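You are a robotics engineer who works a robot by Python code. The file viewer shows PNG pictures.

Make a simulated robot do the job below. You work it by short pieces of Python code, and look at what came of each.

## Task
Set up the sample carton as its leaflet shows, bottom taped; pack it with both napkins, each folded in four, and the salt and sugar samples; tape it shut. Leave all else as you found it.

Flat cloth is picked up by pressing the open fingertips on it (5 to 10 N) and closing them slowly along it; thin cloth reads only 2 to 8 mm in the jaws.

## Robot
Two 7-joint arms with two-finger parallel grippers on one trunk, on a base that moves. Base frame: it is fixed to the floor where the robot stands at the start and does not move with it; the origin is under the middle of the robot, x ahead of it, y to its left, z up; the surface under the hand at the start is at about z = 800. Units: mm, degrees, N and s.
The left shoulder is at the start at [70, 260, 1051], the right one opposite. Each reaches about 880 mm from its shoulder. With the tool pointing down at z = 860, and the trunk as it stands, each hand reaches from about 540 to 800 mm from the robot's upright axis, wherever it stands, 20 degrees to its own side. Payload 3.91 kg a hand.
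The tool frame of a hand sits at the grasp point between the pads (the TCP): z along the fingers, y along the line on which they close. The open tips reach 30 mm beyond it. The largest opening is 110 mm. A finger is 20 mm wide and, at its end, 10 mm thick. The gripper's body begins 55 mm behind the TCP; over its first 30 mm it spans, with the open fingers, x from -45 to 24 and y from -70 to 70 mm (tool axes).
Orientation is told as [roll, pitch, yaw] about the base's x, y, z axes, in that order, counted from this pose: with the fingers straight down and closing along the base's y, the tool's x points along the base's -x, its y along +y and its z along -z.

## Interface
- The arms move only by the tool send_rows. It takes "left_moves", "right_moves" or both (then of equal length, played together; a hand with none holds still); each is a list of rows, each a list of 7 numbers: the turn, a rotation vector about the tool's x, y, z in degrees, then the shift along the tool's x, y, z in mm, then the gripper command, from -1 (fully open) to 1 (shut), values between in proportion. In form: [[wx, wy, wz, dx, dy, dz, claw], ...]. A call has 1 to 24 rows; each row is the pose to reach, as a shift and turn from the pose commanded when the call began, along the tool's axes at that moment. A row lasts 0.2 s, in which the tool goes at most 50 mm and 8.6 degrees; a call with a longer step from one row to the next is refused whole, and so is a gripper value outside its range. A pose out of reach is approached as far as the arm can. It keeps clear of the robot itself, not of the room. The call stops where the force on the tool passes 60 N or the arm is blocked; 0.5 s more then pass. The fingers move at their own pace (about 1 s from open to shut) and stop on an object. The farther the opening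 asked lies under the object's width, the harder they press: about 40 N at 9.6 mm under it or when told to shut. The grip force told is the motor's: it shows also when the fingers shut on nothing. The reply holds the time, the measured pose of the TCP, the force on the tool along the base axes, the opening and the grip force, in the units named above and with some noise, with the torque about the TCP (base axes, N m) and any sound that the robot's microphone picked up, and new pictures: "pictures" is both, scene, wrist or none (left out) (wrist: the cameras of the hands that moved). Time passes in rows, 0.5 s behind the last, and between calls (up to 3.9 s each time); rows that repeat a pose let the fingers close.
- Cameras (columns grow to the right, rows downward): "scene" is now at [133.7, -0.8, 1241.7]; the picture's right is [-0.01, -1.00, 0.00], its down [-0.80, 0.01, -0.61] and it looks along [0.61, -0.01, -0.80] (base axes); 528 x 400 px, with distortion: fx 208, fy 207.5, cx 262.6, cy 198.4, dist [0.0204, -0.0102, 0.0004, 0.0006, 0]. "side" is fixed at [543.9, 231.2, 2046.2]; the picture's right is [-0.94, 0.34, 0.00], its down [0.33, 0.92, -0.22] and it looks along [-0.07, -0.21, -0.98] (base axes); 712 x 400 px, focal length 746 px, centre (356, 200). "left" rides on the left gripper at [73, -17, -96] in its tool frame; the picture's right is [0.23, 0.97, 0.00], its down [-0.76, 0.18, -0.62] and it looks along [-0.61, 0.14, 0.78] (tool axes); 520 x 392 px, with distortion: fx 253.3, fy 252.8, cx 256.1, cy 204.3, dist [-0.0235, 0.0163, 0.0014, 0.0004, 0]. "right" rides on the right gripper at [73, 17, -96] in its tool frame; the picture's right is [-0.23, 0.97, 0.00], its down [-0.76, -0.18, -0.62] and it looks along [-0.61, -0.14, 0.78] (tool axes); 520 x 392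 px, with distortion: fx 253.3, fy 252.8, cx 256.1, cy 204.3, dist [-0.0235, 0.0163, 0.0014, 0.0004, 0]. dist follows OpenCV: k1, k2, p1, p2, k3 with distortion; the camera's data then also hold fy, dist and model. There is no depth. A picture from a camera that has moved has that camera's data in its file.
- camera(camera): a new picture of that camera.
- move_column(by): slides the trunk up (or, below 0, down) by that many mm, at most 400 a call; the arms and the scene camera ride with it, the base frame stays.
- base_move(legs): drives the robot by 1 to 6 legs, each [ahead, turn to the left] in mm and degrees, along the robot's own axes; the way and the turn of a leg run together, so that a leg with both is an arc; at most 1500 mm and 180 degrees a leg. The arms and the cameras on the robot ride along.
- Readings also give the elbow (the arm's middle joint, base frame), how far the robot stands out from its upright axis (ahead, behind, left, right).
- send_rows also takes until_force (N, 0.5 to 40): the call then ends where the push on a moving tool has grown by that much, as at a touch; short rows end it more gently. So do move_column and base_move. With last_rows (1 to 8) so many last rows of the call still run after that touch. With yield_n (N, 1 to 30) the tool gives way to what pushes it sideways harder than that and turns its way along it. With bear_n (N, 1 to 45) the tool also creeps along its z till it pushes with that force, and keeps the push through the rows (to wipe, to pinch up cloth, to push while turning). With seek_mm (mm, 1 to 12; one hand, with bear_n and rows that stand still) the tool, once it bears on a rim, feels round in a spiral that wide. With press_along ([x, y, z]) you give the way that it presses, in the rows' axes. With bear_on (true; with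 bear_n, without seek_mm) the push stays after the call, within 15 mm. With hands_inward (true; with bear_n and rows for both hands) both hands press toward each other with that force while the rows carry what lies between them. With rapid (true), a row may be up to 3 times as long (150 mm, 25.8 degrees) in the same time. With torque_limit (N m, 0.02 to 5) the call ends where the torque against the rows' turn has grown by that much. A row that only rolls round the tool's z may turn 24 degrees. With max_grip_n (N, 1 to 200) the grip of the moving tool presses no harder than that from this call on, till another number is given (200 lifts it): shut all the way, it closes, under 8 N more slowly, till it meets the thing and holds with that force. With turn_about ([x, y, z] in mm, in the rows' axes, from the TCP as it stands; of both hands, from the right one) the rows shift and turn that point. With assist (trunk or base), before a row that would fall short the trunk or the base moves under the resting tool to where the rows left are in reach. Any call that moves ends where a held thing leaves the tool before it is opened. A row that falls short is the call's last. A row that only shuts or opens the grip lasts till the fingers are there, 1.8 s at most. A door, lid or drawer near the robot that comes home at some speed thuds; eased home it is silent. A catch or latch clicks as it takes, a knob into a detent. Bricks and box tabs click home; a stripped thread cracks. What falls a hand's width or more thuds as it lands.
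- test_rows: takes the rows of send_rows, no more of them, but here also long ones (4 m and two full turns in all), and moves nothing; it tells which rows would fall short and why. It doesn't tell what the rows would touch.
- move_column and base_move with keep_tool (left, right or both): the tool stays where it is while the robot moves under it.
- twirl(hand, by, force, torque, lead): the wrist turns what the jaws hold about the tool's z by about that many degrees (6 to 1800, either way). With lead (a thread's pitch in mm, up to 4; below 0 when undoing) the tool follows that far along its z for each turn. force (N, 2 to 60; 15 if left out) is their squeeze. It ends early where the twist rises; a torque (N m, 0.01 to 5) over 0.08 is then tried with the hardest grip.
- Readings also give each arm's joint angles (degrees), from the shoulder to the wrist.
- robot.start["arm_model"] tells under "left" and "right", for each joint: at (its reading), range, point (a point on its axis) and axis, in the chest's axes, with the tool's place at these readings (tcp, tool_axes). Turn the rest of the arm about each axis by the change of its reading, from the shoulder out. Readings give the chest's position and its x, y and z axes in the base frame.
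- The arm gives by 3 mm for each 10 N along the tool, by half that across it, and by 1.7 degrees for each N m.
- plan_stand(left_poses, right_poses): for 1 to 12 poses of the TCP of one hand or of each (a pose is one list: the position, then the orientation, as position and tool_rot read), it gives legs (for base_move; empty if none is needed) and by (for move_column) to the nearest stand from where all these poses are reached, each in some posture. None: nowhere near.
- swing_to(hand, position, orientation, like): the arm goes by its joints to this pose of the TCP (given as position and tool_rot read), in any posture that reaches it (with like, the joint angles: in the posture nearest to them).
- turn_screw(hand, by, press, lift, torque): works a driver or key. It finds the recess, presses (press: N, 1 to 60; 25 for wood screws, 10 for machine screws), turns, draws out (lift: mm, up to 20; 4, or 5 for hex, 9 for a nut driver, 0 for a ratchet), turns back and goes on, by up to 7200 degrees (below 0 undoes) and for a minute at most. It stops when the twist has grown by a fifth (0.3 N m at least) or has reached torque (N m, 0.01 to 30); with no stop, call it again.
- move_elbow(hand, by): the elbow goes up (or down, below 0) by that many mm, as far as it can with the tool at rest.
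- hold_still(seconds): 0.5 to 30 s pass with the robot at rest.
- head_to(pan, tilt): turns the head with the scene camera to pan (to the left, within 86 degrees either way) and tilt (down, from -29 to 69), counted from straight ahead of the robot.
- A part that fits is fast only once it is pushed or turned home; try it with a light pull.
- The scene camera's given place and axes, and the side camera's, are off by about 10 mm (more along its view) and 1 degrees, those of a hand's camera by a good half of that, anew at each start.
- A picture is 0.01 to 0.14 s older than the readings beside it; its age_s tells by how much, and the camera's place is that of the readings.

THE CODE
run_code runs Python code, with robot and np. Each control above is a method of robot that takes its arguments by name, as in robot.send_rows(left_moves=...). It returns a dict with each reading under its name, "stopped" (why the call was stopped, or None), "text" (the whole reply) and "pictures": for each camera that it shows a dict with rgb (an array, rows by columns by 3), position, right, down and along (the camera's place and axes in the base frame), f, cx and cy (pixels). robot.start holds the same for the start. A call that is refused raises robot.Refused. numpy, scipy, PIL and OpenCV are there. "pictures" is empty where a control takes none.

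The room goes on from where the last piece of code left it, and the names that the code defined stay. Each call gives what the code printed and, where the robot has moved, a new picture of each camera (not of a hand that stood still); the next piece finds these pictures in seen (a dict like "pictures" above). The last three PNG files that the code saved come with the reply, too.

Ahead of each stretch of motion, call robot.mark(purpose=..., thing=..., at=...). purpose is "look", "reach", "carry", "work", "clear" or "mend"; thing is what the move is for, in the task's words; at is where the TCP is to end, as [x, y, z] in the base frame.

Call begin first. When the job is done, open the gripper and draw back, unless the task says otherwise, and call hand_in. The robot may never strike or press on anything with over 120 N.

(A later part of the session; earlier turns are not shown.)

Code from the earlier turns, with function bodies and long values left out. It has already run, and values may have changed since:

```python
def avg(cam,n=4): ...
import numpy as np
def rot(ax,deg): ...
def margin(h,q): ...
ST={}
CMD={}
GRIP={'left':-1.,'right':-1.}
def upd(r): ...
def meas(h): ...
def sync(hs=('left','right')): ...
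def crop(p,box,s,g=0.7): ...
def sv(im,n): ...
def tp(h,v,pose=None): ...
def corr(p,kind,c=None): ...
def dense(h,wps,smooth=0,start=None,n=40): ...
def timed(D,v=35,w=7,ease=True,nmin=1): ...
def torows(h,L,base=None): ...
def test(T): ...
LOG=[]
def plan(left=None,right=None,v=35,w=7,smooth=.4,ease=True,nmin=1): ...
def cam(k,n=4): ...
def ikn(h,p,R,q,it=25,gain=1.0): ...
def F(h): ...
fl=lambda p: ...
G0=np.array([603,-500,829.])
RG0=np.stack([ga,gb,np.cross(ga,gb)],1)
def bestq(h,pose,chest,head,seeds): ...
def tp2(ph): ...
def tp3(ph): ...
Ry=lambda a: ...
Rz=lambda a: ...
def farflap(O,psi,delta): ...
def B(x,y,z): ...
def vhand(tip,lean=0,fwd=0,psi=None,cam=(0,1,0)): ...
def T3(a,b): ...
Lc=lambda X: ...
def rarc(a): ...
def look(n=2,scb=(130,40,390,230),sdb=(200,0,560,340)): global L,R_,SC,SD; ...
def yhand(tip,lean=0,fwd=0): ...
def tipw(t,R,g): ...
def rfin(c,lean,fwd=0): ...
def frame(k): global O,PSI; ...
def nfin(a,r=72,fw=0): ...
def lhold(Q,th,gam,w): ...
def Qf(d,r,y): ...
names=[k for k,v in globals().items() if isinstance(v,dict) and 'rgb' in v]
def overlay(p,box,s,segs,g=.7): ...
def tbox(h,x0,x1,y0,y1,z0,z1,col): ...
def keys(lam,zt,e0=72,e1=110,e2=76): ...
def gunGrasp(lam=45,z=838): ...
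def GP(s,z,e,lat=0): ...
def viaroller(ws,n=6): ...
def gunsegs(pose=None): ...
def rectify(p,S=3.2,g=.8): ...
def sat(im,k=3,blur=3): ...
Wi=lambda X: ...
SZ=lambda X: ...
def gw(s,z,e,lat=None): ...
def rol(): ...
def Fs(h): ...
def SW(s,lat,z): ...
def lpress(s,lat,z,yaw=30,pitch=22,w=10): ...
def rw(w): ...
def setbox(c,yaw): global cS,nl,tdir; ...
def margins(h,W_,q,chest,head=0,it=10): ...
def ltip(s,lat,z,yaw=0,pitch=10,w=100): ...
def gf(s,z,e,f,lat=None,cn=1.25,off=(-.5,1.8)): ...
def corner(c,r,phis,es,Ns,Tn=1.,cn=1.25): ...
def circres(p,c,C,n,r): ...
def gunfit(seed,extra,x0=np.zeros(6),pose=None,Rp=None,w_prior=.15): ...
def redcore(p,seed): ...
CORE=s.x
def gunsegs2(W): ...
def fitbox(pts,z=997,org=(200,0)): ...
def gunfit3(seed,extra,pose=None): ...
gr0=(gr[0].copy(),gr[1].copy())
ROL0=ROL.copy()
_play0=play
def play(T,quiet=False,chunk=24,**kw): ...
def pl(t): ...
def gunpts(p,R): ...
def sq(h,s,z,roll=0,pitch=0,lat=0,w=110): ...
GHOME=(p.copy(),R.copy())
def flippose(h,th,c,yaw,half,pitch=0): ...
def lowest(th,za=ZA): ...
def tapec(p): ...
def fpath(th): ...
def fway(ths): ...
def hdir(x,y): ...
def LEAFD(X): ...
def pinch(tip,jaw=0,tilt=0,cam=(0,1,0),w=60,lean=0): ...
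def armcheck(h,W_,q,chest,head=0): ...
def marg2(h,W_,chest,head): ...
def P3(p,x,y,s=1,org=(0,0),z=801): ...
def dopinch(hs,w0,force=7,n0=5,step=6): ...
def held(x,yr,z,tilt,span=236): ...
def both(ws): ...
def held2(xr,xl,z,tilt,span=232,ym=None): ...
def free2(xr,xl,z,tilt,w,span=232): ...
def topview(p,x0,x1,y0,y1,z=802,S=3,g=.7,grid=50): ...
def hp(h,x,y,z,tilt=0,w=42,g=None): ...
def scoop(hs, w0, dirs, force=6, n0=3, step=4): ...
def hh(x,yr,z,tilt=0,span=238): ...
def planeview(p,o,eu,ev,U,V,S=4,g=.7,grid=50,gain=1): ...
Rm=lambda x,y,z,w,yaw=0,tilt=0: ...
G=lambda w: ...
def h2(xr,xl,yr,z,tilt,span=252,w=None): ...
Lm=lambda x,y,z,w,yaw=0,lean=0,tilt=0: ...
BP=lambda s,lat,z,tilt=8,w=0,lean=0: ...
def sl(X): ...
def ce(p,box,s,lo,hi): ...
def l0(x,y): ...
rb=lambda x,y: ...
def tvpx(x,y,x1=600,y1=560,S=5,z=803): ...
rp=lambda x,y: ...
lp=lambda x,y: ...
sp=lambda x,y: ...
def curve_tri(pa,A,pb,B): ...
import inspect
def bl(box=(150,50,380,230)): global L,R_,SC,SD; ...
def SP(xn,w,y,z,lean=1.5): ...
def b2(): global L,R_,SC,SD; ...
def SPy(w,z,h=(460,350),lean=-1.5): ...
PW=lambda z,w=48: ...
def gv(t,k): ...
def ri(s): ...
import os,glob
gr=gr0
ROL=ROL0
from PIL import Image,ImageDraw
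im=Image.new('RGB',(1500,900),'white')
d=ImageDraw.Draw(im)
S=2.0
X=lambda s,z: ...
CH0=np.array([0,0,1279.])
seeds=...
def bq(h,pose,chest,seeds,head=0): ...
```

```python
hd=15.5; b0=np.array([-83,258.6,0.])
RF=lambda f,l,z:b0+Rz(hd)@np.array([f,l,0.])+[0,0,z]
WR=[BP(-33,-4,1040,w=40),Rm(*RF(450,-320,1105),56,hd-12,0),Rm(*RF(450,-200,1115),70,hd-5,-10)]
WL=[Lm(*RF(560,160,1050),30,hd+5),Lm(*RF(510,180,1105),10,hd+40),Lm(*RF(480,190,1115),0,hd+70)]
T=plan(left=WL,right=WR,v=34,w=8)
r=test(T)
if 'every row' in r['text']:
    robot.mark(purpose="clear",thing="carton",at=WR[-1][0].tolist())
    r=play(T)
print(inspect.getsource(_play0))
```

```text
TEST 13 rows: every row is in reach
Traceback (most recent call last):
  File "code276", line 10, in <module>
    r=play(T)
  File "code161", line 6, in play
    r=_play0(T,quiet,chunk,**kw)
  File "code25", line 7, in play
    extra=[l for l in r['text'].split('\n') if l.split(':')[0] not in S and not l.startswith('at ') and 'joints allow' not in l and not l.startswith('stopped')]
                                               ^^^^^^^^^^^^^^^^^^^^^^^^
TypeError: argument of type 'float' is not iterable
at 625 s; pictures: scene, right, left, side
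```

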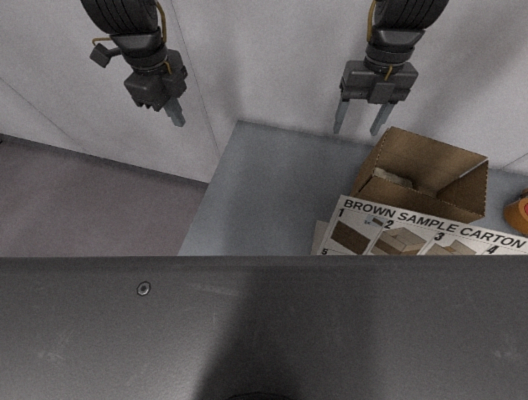

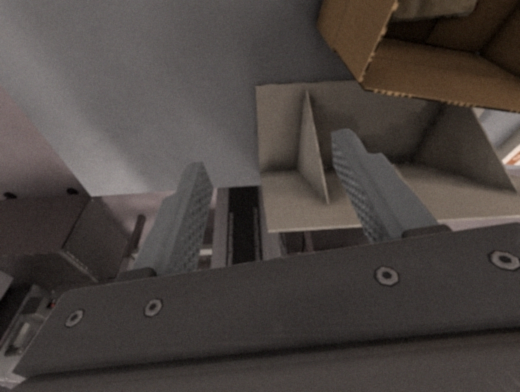

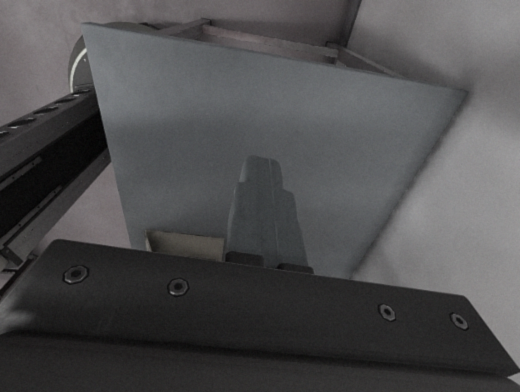

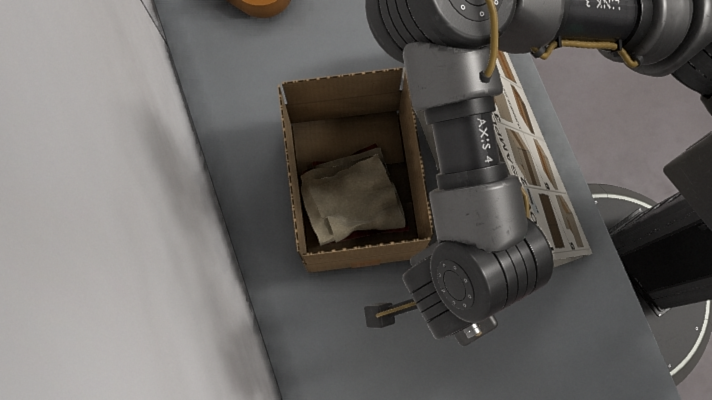

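```python
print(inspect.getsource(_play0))
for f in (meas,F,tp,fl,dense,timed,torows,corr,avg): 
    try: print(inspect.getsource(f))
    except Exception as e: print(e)
import types
mine={'S','X','d','im','W','M','c','p','R','hb','pts','dy','ws','hd','b0','RF','seeds','out','arc','yw','T','r','m','q','i','t','f','x','y','z','s','e','w','col','name','tl','bx','ln','lat','yaw'}
for k,v in list(globals().items()):
    if isinstance(v,types.FunctionType):
        def names(co): return set(co.co_names)|set().union(*[names(c_) for c_ in co.co_consts if isinstance(c_,types.CodeType)]) if True else 0
        u=names(v.__code__)&mine-{'T'}
        if u: print(k,u)
```

```text
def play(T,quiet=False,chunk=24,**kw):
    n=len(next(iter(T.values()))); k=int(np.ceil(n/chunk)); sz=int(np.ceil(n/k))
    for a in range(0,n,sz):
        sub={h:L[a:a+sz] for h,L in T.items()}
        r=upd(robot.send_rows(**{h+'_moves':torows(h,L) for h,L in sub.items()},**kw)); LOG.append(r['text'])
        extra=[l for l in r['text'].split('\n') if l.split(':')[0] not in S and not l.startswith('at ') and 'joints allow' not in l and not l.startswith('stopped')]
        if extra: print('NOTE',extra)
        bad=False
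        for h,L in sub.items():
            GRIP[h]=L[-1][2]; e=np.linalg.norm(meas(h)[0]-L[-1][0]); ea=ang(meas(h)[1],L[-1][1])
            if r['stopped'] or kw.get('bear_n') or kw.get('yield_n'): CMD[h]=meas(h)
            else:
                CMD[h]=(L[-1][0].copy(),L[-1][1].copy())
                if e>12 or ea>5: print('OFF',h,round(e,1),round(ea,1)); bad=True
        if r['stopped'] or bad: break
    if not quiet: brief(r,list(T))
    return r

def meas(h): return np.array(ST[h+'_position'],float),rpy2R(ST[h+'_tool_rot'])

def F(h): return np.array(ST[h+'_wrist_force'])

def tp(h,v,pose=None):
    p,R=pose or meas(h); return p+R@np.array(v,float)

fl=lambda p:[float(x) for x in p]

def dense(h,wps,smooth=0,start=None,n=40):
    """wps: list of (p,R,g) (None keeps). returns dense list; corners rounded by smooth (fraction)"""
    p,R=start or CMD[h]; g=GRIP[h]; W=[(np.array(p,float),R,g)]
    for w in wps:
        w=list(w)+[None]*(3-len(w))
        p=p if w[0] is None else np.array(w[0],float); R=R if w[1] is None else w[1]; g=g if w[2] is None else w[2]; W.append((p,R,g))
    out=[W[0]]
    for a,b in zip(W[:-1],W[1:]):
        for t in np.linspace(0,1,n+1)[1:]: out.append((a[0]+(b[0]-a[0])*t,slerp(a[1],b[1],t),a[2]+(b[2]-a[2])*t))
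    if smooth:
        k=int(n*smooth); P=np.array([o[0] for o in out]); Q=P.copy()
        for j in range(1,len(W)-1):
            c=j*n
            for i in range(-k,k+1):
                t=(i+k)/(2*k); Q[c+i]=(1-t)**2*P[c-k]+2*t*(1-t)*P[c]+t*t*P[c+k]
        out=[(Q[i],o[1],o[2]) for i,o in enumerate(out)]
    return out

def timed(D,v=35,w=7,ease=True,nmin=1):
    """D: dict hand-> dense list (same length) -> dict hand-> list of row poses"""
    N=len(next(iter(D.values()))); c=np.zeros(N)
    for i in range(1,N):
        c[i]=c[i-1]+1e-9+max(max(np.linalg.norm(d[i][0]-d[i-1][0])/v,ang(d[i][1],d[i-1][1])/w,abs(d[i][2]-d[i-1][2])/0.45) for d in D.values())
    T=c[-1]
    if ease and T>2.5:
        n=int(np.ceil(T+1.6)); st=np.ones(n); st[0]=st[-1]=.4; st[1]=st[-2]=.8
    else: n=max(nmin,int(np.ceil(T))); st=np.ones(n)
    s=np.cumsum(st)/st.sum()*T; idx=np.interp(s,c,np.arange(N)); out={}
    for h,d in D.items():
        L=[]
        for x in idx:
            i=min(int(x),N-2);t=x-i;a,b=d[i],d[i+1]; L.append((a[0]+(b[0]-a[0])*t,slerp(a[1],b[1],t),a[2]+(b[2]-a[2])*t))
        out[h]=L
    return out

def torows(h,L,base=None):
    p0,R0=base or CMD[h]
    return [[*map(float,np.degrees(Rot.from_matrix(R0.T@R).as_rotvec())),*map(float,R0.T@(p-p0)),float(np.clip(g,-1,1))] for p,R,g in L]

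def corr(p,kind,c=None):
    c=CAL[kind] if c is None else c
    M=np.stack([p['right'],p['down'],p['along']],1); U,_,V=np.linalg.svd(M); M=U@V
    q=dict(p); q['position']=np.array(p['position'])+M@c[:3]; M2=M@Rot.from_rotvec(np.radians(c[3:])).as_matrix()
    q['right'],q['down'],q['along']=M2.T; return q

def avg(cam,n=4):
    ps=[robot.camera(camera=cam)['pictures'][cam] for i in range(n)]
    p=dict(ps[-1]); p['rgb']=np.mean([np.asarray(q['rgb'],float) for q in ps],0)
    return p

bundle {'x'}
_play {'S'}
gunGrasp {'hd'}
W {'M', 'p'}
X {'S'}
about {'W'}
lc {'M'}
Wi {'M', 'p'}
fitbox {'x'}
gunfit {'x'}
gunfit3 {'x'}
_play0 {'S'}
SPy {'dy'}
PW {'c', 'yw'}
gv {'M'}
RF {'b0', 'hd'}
at 625 s; pictures: none, as the robot has not moved
```

```python
S=dict(robot.start); S['stops so far']=0
for h in ('left','right'):
    GRIP[h]=T[h][-1][2]; CMD[h]=(T[h][-1][0].copy(),T[h][-1][1].copy()); print(h,meas(h)[0],CMD[h][0],ST[h+'_joint angles'],ST[h+'_elbow'])
print(ST['stopped'],ST['stands out'])
if meas('left')[0][2]>1130 and meas('right')[0][2]>1130:
    robot.mark(purpose="reach",thing="salt and sugar samples",at=[450,-200,1145])
    r=upd(robot.base_move(legs=[[-55,-90],[250,0],[80,74.5]])); LOG.append(r['text']); sync()
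    print(r['stopped'],ST['robot x, y, heading'],ST['chest position'],meas('left')[0],meas('right')[0])
```

```text
left [ 328.9  569.6 1142.2] [ 328.8  570.  1145. ] [121.9, 26.4, -112.6, 113.9, -71.5, 22.9, 65.8] [172.0, 747.0, 1459.0]
right [ 409.5  186.  1141.7] [ 409.2  187.1 1144.5] [123.8, 26.9, -117.4, 112.8, -68.7, 33.4, -2.2] [383.0, -34.9, 1467.0]
None [570.0, 280.0, 480.0, 480.0]
None [7.6, -8.3, 0.9] [4.4, -6.0, 1283.7] [ 480.4  191.1 1141.7] [ 461.4 -200.6 1141.6]
at 635 s; pictures: scene, right, left, side
```

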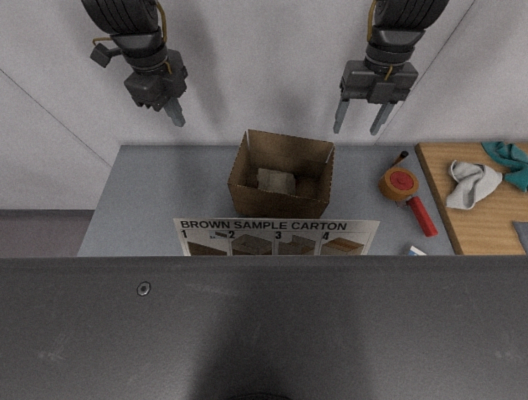

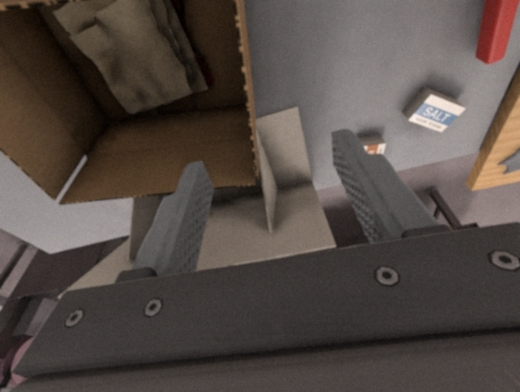

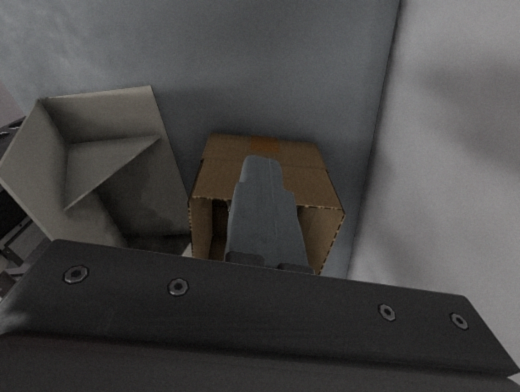

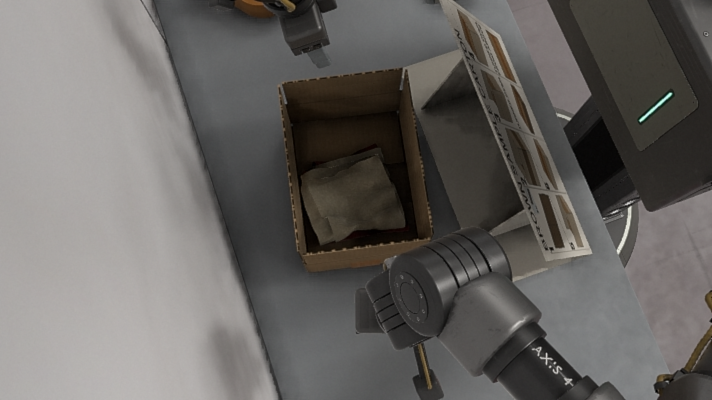

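```python
CH=np.array(ST['chest position']); HEAD=0.9
R_=cam('right',6);SC=cam('scene',4);SD=cam('side',4)
R_A=R_
sv(crop(R_,(330,60,490,180),8),'r.png'); sv(topview(R_,80,360,-560,-280,z=829,S=4,grid=20),'a.png'); sv(crop(SD,(200,0,560,340),4),'sd.png')
```

```text
at 635 s; pictures: r.png, a.png, sd.png
```

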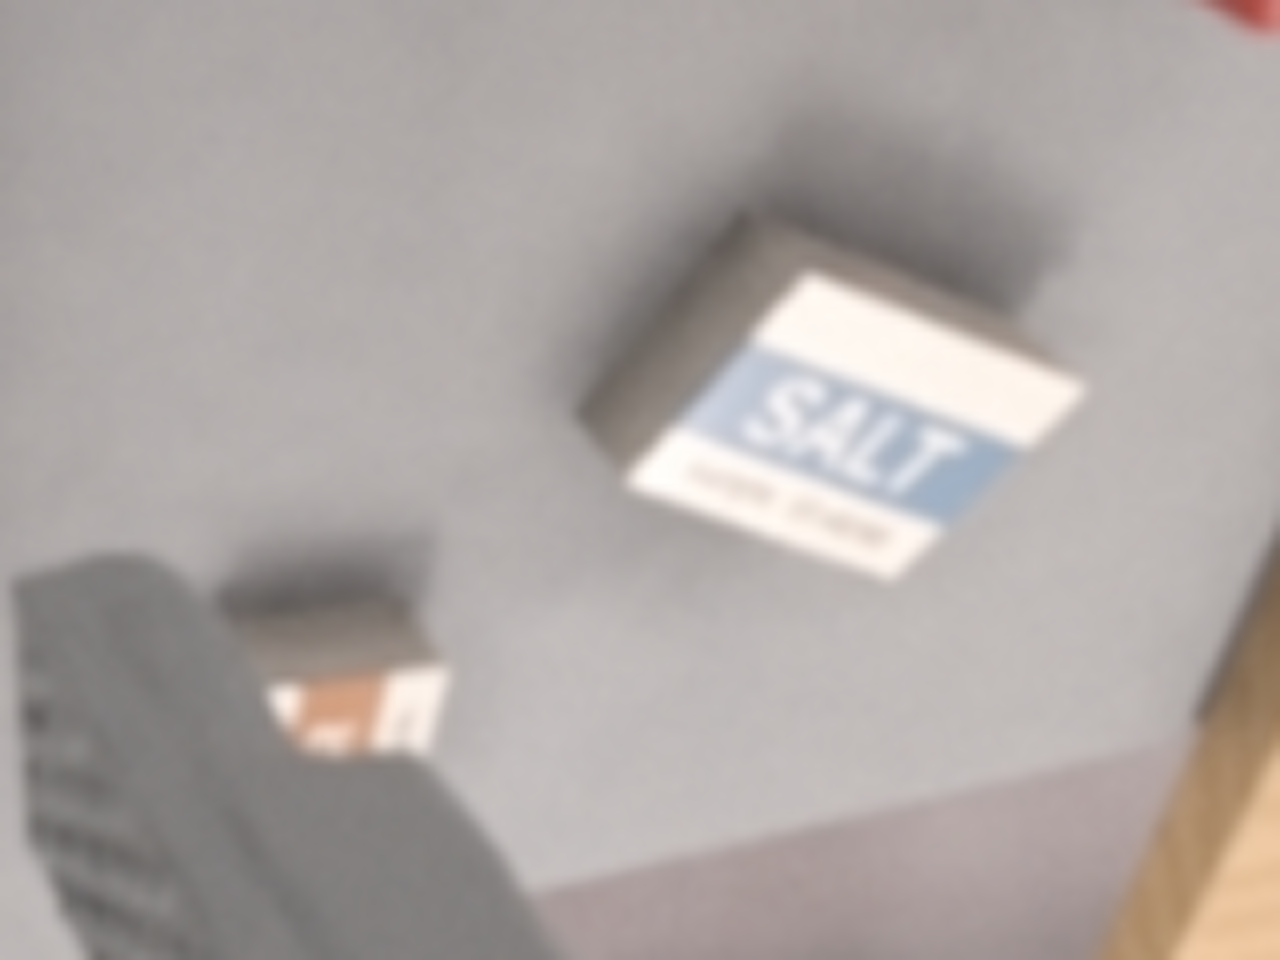

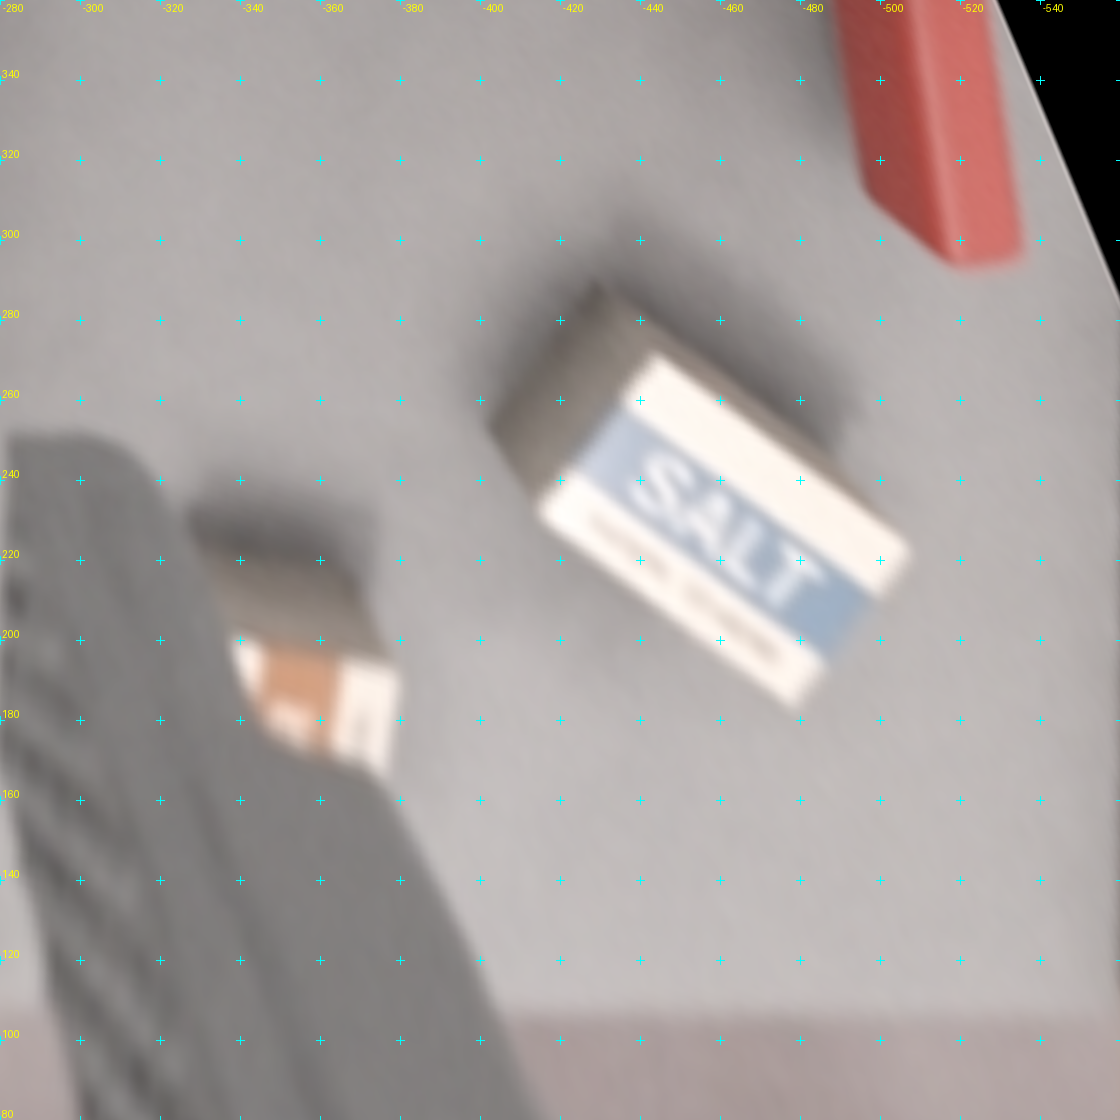

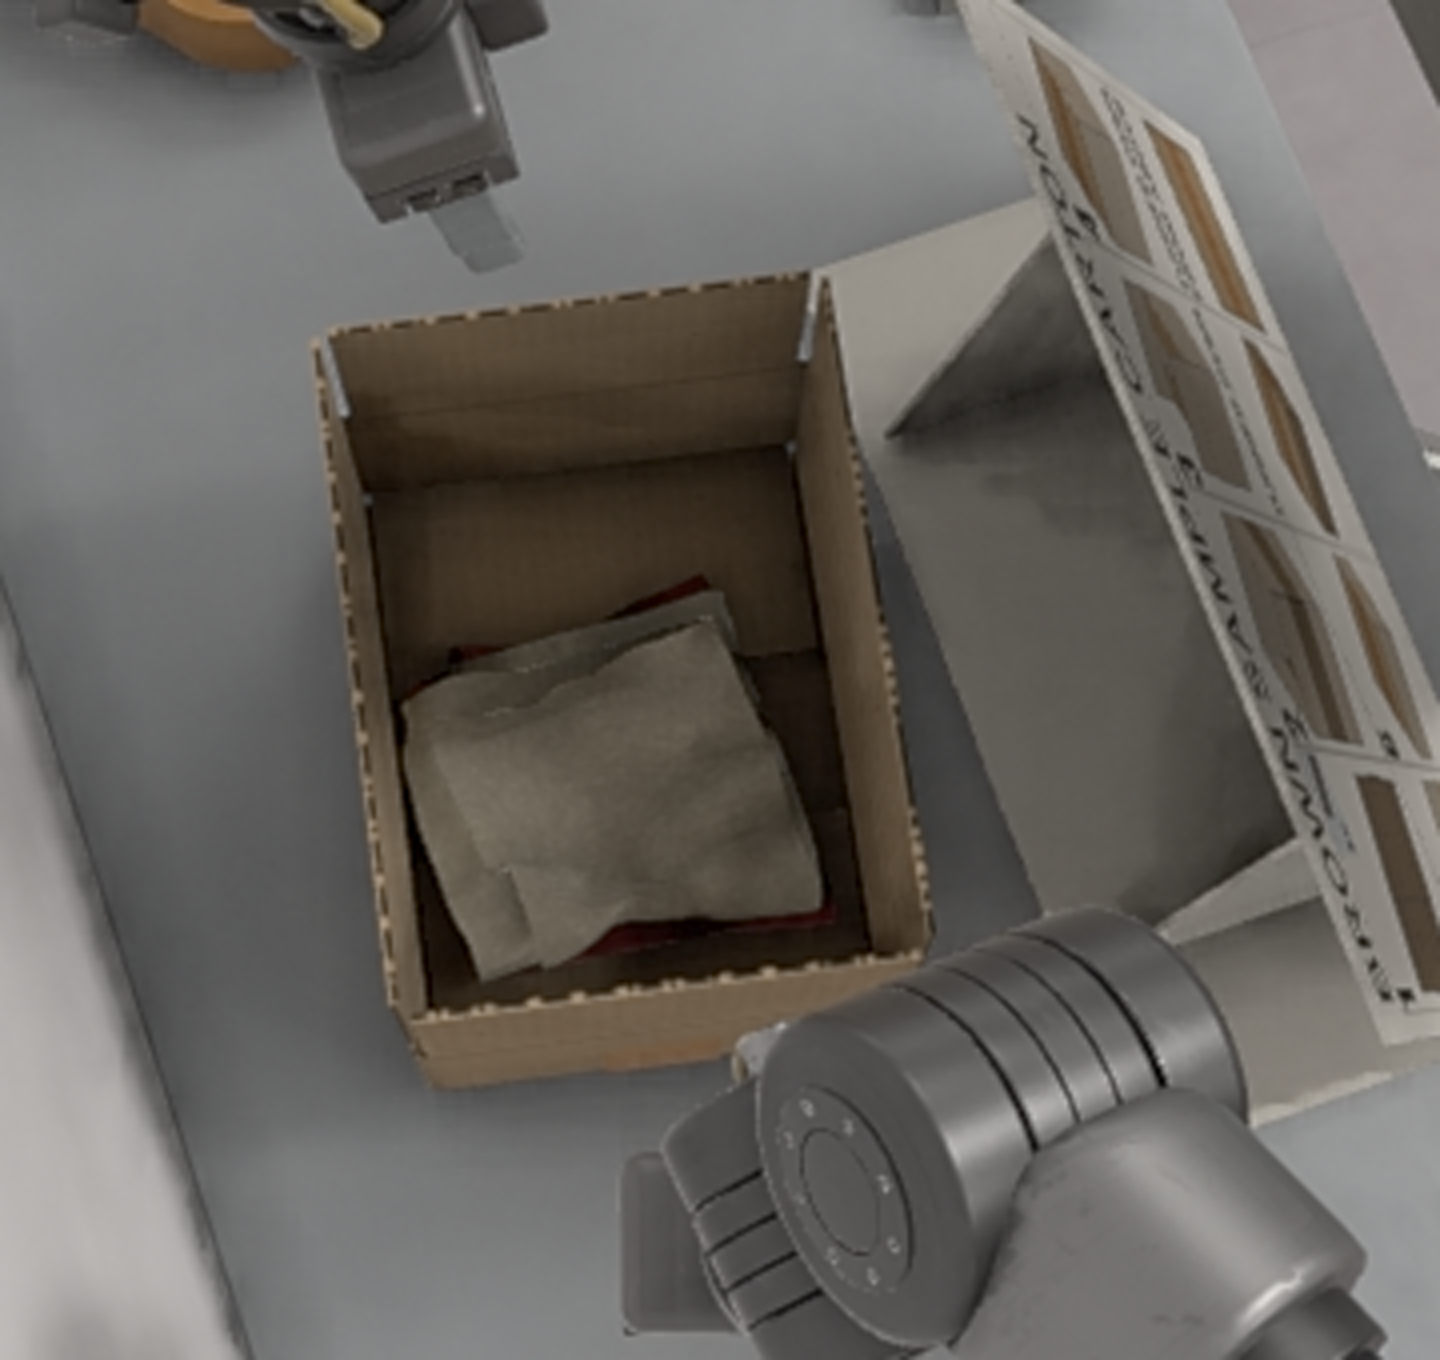

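```python
org=(330,60)
top=[(808,270),(1088,388),(896,580),(626,482)]; bot=[(745,212),(578,412)]
for i,j in ((0,0),(3,1)):
    b_=P3(R_,*bot[j],8,org,800)
    zs=np.arange(815,850,.5); e_=[np.linalg.norm(P3(R_,*top[i],8,org,z)[:2]-b_[:2]) for z in zs]; print(b_,zs[np.argmin(e_)],min(e_))
for z in (829,832):
    Q=np.array([P3(R_,*t,8,org,z) for t in top]); print(z,Q[:,:2].tolist(),Q.mean(0),[round(np.linalg.norm(Q[i]-Q[(i+1)%4]),1) for i in range(4)],np.degrees(np.arctan2(*(Q[0]+Q[3]-Q[1]-Q[2])[[1,0]])))
for xy in [(705,577),(450,652),(403,705),(725,592),(372,495),(790,445)]: print(xy,SZ(P3(SD,*xy,4,(200,0),810)))
fitbox(dict(fL=(392,1000),nL=(930,945),fR=(316,343),nR=(825,278)))
```

```text
[ 270.3 -445.4  800. ] 827.0 0.22360679774995357
[ 231.9 -416.1  800. ] 828.5 1.4317821063276432
829 [[271.9, -444.1], [222.9, -507.8], [182.9, -478.9], [231.7, -414.5]] [ 227.3 -461.3  829. ] [np.float64(80.4), np.float64(49.3), np.float64(80.8), np.float64(49.9)] 52.63949523519022
832 [[274.0, -442.4], [225.4, -505.6], [185.7, -476.9], [234.1, -413.0]] [ 229.8 -459.5  832. ] [np.float64(79.7), np.float64(49.0), np.float64(80.2), np.float64(49.6)] 52.64990128534959
(705, 577) [ 72.6 -46.5 810. ]
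(450, 652) [ 54.3  66.9 810. ]
(403, 705) [ 33.6  89.7 810. ]
(725, 592) [ 64.7 -54.1 810. ]
(372, 495) [129.5  92.  810. ]
(790, 445) [127.2 -91.8 810. ]
box [455.3 -54.2 -12.5] res [ 3.3  5.8 -0.2  1.8 -0.3 -4.6 -2.7 -3. ]
at 635 s; pictures: none, as the robot has not moved
```

```python
setbox((455,-54.5),-12.3)
u_=np.array([np.cos(np.radians(52.6)),np.sin(np.radians(52.6)),0])
cs=np.array([226.5,-462,0])-4*u_
WR=[Rm(385,-320,1045,72,25,-16),Rm(285,-402,935,72,48,-20),Rm(*(cs+u_*18+[0,0,862]),72,52.6,-20)]
armcheck('right',WR+[Rm(*(cs+[0,0,807]),72,52.6,-20)],np.array(ST['right_joint angles']),CH,HEAD)
T=plan(right=WR,v=34,w=7)
r=test(T)
if 'every row' in r['text']:
    robot.mark(purpose="reach",thing="salt sample",at=Rm(*(cs+[0,0,807]),72,52.6,-20)[0].tolist())
    r=play(T)
    R_=cam('right',4)
    sv(topview(R_,100,340,-540,-300,z=828,S=4,grid=20),'a.png')
```

```text
r [ 392. -317. 1074.] err 0 marg 14 [123, 38, -129, 127, -70, 24, -34] el [ 354. -477. 1436.] leaf 172 xmax 440
  r [ 292. -394.  963.] err 0 marg 3 [107, 47, -137, 141, -74, -6, -50] el [ 351. -523. 1340.] leaf 138 xmax 361
  r [ 241. -443.  890.] err 0 marg 7 [90, 58, -136, 137, -75, -24, -63] el [ 302. -571. 1261.] leaf 154 xmax 326
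  r [ 230. -457.  835.] err 0 marg 11 [75, 62, -128, 128, -73, -31, -73] el [ 274. -583. 1213.] leaf 170 xmax 321
TEST 14 rows: every row is in reach
stopped: None | clock 637.8
R [240.3, -443.4, 890.0] [0.1, -19.8, -127.2] F [0.3, -0.1, 1.1] M [0.06, 0.0, -0.02] w 71.8 0.0 q [93, 56, -141, 137, -72, -25, -63]
at 638 s; pictures: scene, right, side, a.png
```

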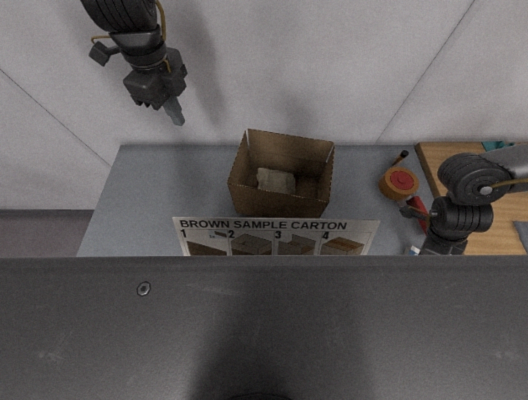

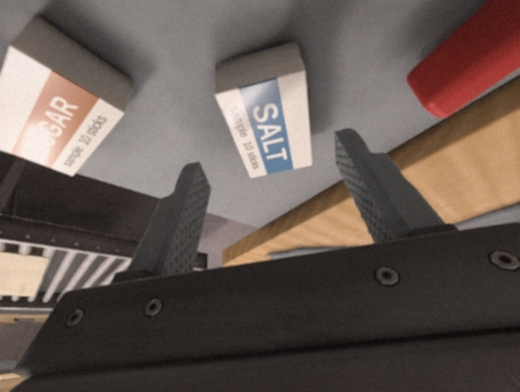

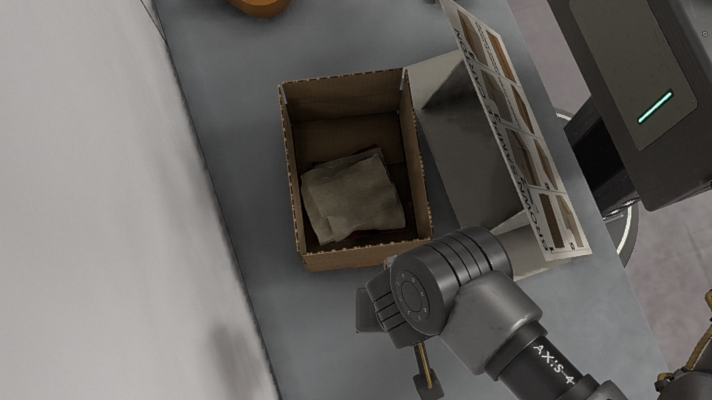

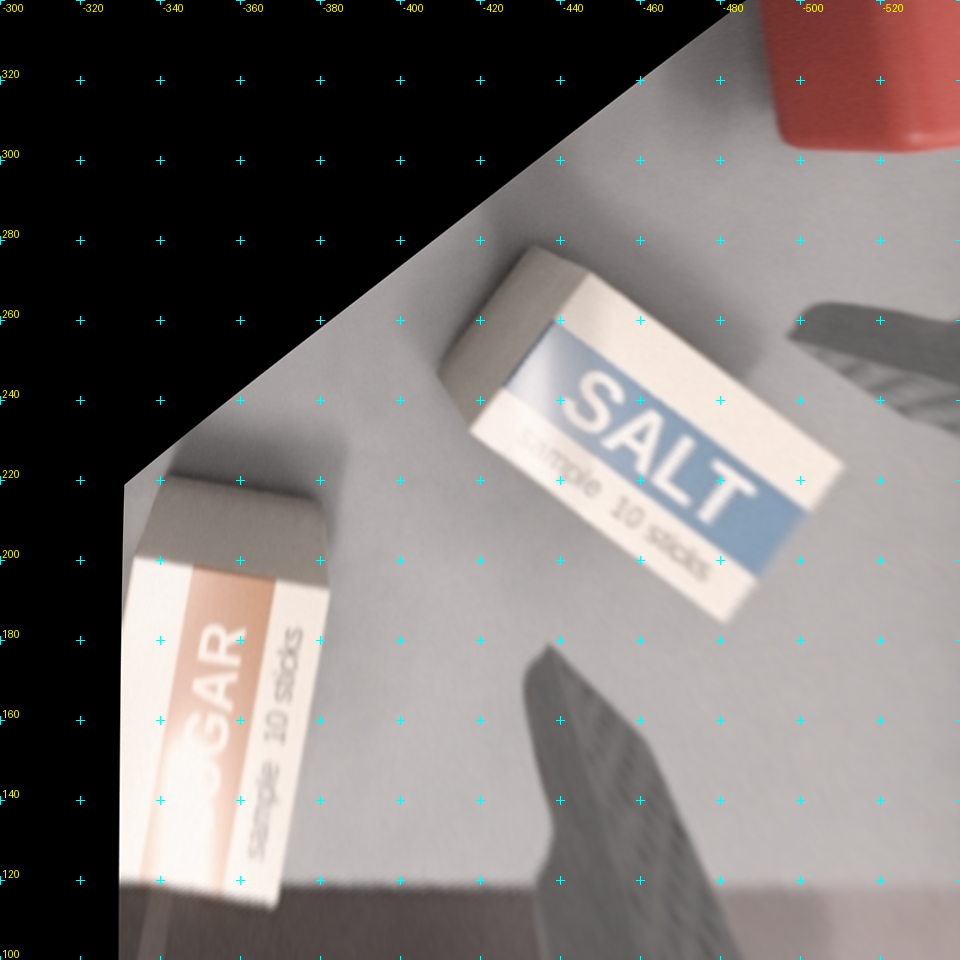

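```python
cs=np.array([228,-464.2,0])-4*u_
r=play(plan(right=[Rm(*(cs+[0,0,809]),66,52.6,-20)],v=20),quiet=True)
r=play({'right':[Rm(*(cs+[0,0,809]),45,52.6,-20)]*2})
def BX(s,lat,z,lean=0,tilt=-20,w=45): return pinch(SW(s,lat,z),jaw=77.7,tilt=tilt,cam=(1,0,0),lean=lean,w=w)
WR=[Rm(*(cs+u_*14+[0,0,850]),45,52.6,-20),Rm(305,-385,935,45,56,-20),Rm(385,-280,1040,45,68,-20),BX(100,18,1052,-2),BX(72,26,1010,-6)]
WI=[BX(72,32,930,-9),BX(76,37,860,-10),BX(86,38,830,-10)]
armcheck('right',WR+WI,np.array(ST['right_joint angles']),CH,HEAD)
for w_ in [WR[-1]]+WI:
    p_,R2=w_[:2]; print([SZ(p_+R2@np.array(v)).round().tolist() for v in[(24,70,-55),(24,-70,-55),(-24,-70,-55),(-24,70,-55),(-45,0,-55),(98,17,-85),(0,0,30)]])
```

```text
NOTE ['left_mean force: [1.45, 0.29, 0.63]', 'right_mean force: [0.35, 0.14, 0.93]']
stopped: None | clock 639.9
R [231.2, -460.4, 837.0] [-0.1, -20.0, -127.2] F [0.3, 0.1, 0.8] M [0.01, 0.0, 0.02] w 49.0 16.5 q [79, 61, -133, 128, -70, -30, -74]
  r [ 240. -448.  878.] err 0 marg 9 [87, 59, -134, 135, -75, -26, -66] el [ 294. -576. 1251.] leaf 159 xmax 327
  r [ 311. -376.  963.] err 0 marg 4 [106, 41, -137, 140, -73, -6, -54] el [ 375. -493. 1345.] leaf 126 xmax 375
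  r [ 389. -270. 1068.] err 0 marg 12 [122, 22, -129, 132, -69, 17, -59] el [ 395. -378. 1460.] leaf 144 xmax 413
  r [ 453. -146. 1080.] err 0 marg 17 [122, 2, -126, 113, -67, 25, -67] el [ 408. -247. 1471.] leaf 201 xmax 460
  r [ 464. -120. 1038.] err 0 marg 17 [116, -4, -127, 108, -67, 19, -64] el [ 423. -212. 1435.] leaf 198 xmax 463
  r [ 469. -121.  958.] err 0 marg 15 [105, -5, -130, 104, -69, 7, -62] el [ 445. -202. 1360.] leaf 193 xmax 465
  r [ 472. -126.  888.] err 0 marg 13 [94, -5, -131, 96, -71, -1, -65] el [ 453. -203. 1289.] leaf 188 xmax 467
  r [ 471. -136.  858.] err 0 marg 13 [90, -4, -132, 94, -71, -5, -67] el [ 453. -212. 1260.] leaf 187 xmax 466
[[20.0, 88.0, 1089.0], [20.0, -51.0, 1074.0], [66.0, -53.0, 1090.0], [66.0, 86.0, 1105.0], [85.0, 16.0, 1105.0], [-59.0, 35.0, 1086.0], [72.0, 26.0, 1010.0]]
[[20.0, 90.0, 1012.0], [20.0, -48.0, 990.0], [66.0, -51.0, 1006.0], [66.0, 87.0, 1028.0], [85.0, 17.0, 1024.0], [-59.0, 37.0, 1006.0], [72.0, 32.0, 930.0]]
[[24.0, 94.0, 943.0], [24.0, -44.0, 918.0], [70.0, -47.0, 935.0], [70.0, 91.0, 959.0], [89.0, 20.0, 954.0], [-55.0, 41.0, 936.0], [76.0, 37.0, 860.0]]
[[34.0, 94.0, 913.0], [34.0, -43.0, 888.0], [80.0, -46.0, 905.0], [80.0, 92.0, 929.0], [99.0, 22.0, 924.0], [-45.0, 42.0, 906.0], [86.0, 38.0, 830.0]]
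at 640 s; pictures: scene, right, side
```

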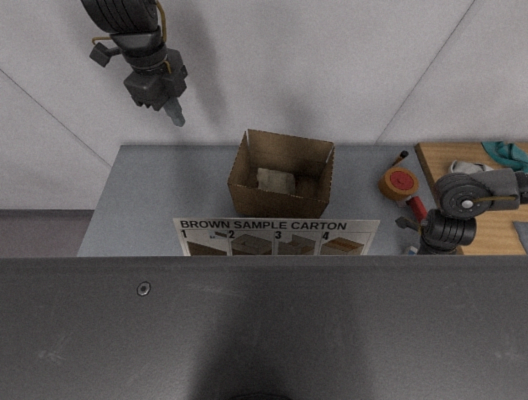

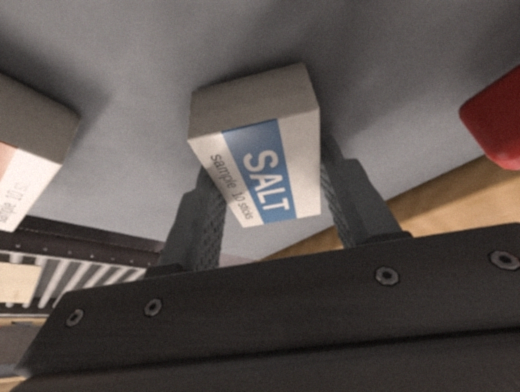

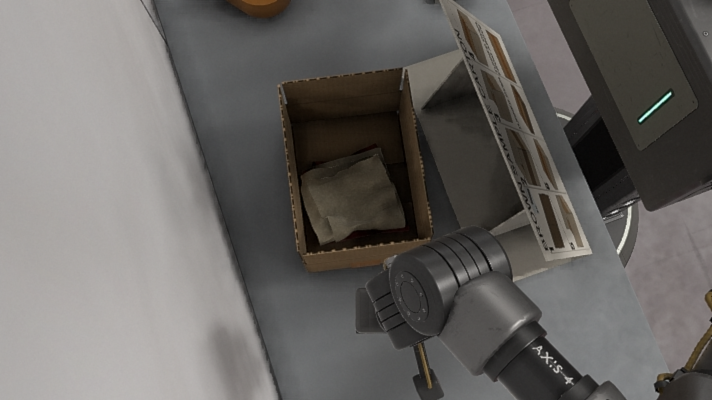

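```python
WR=[Rm(*(cs+u_*14+[0,0,850]),45,52.6,-20),Rm(312,-385,935,45,56,-20),Rm(388,-280,1042,45,68,-20),BX(105,16,1056,-2),BX(72,24,1020,-6),BX(72,30,930,-9),BX(76,34,862,-10),BX(86,35,834,-10)]
T=plan(right=WR,v=32,w=7)
r=test(T)
if 'every row' in r['text']:
    robot.mark(purpose="carry",thing="salt sample",at=BX(88,35,820,-10)[0].tolist())
    r=play(T)
    R_=cam('right',3);SD=cam('side',3)
    sv(crop(SD,(250,40,470,290),4),'sd.png'); sv(crop(R_,(60,0,460,300),3),'r.png')
```

```text
TEST 24 rows: every row is in reach
stopped: None | clock 645.2
R [467.9, -135.7, 861.8] [10.6, -19.5, -105.9] F [0.1, 0.3, 0.4] M [0.02, 0.02, 0.0] w 49.0 16.2 q [91, -4, -133, 95, -69, -4, -66]
at 645 s; pictures: scene, right, side, sd.png, r.png
```

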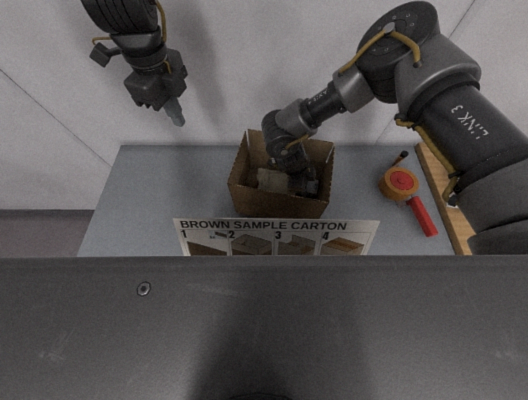

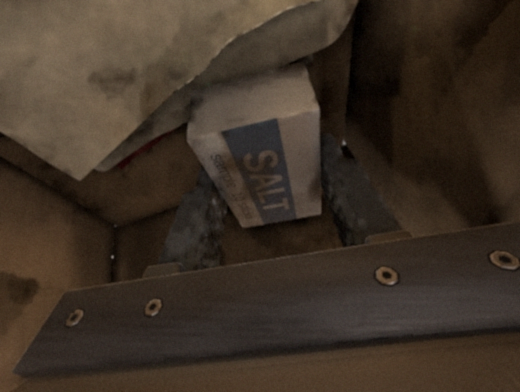

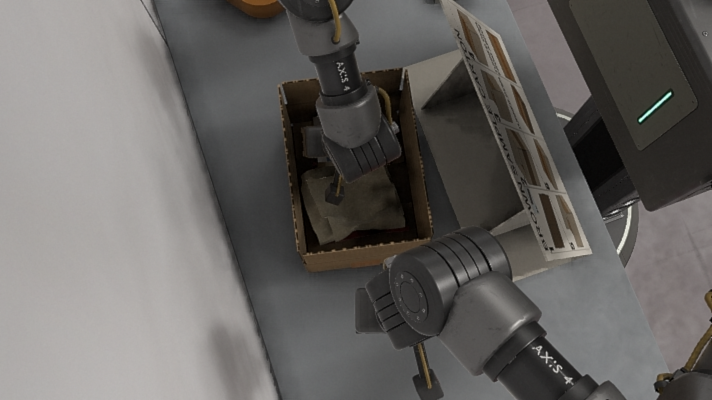

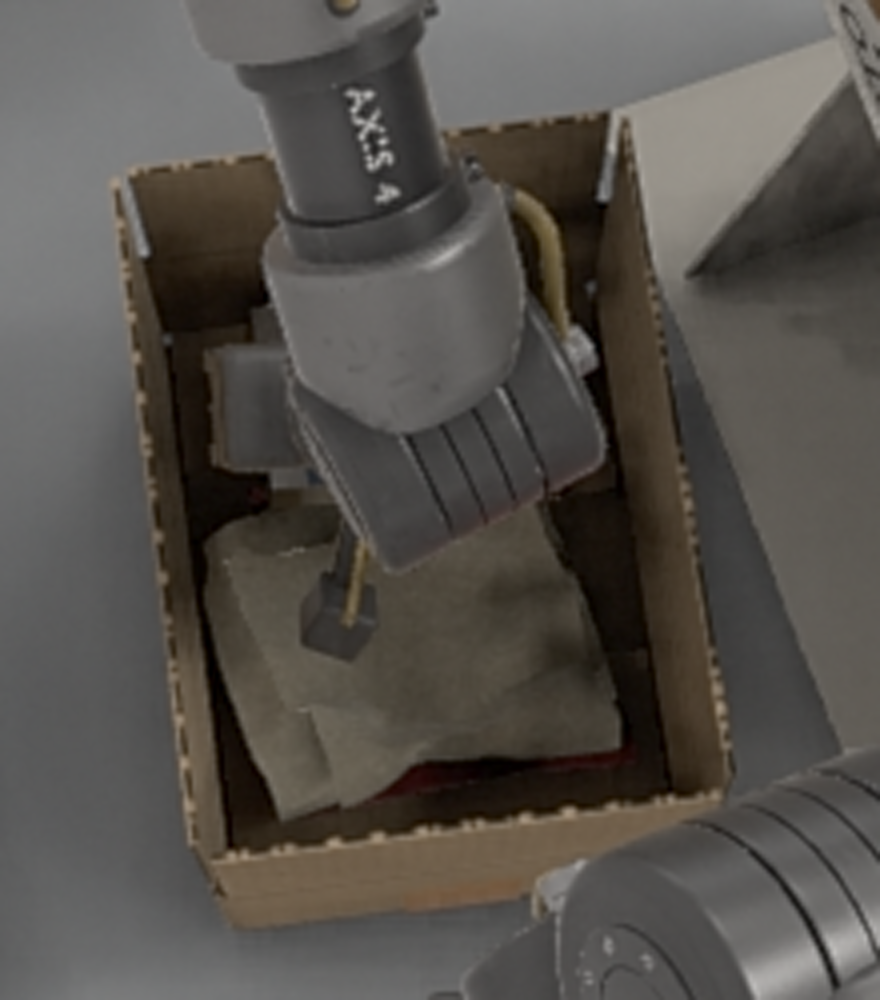

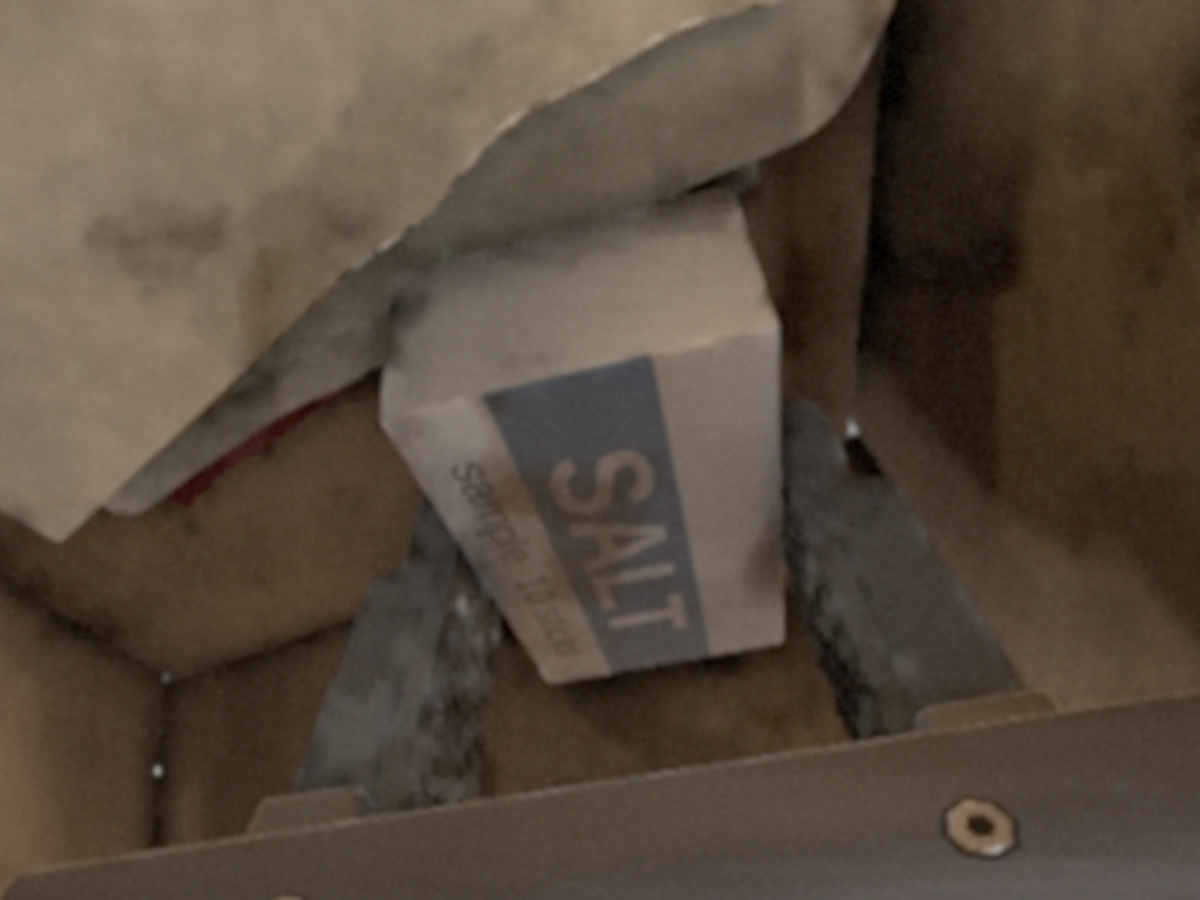

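```python
r=play(plan(right=[BX(88,38,826,-10),BX(88,38,814,-10)],v=4,ease=False,smooth=0),until_force=2.5)
p_,R2=meas('right'); tip=SZ(p_+30*R2[:,2]); print(tip)
z0=tip[2]
robot.mark(purpose="clear",thing="salt sample",at=BX(72,24,1020,-6)[0].tolist())
r=play({'right':[BX(tip[0],tip[1],z0+1,-10,w=60)]*2},quiet=True)
u2=np.array([np.cos(np.radians(-9.6)),np.sin(np.radians(-9.6)),0]); cg=np.array([157,-351.2,0])-5*u2
WR=[BX(84,35,865,-10,w=62),BX(74,28,940,-8,w=64),BX(72,18,1022,-4,w=68),Rm(420,-215,1050,70,50,-24),Rm(340,-320,1010,72,12,-30),Rm(245,-360,910,72,-8,-30),Rm(*(cg+u2*32+[0,0,856]),72,-9.6,-30)]
armcheck('right',WR+[Rm(*(cg+[0,0,810]),72,-9.6,-30)],np.array(ST['right_joint angles']),CH,HEAD)
R_=cam('right',2); sv(crop(R_,(60,0,460,300),3),'r.png')
```

```text
stopped: stopped in row 5 (right hand): the force on the tool changed by as much as was asked; the commanded pose now lies on the row's line, as far along as the tool got | clock 646.7
R [470.7, -137.7, 851.5] [10.5, -19.6, -105.9] F [0.0, -0.1, 0.6] M [0.04, 0.02, -0.01] w 49.0 16.3 q [90, -4, -134, 94, -68, -4, -67]
[ 88.2  37.9 823.7]
  r [ 469. -133.  893.] err 0 marg 13 [95, -4, -131, 99, -71, -2, -64] el [ 454. -211. 1294.] leaf 184 xmax 464
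  r [ 465. -122.  968.] err 0 marg 15 [106, -4, -129, 105, -69, 9, -62] el [ 444. -207. 1368.] leaf 191 xmax 462
  r [ 458. -118. 1050.] err 0 marg 17 [118, -3, -127, 109, -67, 22, -64] el [ 418. -215. 1445.] leaf 195 xmax 459
  r [ 428. -206. 1077.] err 0 marg 16 [121, 11, -129, 114, -68, 33, -49] el [ 412. -310. 1460.] leaf 189 xmax 478
  r [ 355. -317. 1036.] err 0 marg 14 [115, 37, -132, 123, -70, 31, -25] el [ 378. -469. 1398.] leaf 140 xmax 448
  r [ 260. -362.  936.] err 0 marg 13 [94, 58, -125, 130, -71, 11, -13] el [ 305. -570. 1281.] leaf 141 xmax 380
  r [ 198. -358.  882.] err 0 marg 11 [77, 61, -119, 133, -69, -3, -12] el [ 279. -581. 1222.] leaf 130 xmax 333
  r [ 167. -353.  836.] err 0 marg 14 [63, 61, -115, 130, -67, -11, -15] el [ 265. -578. 1178.] leaf 124 xmax 310
at 647 s; pictures: scene, right, side, r.png
```

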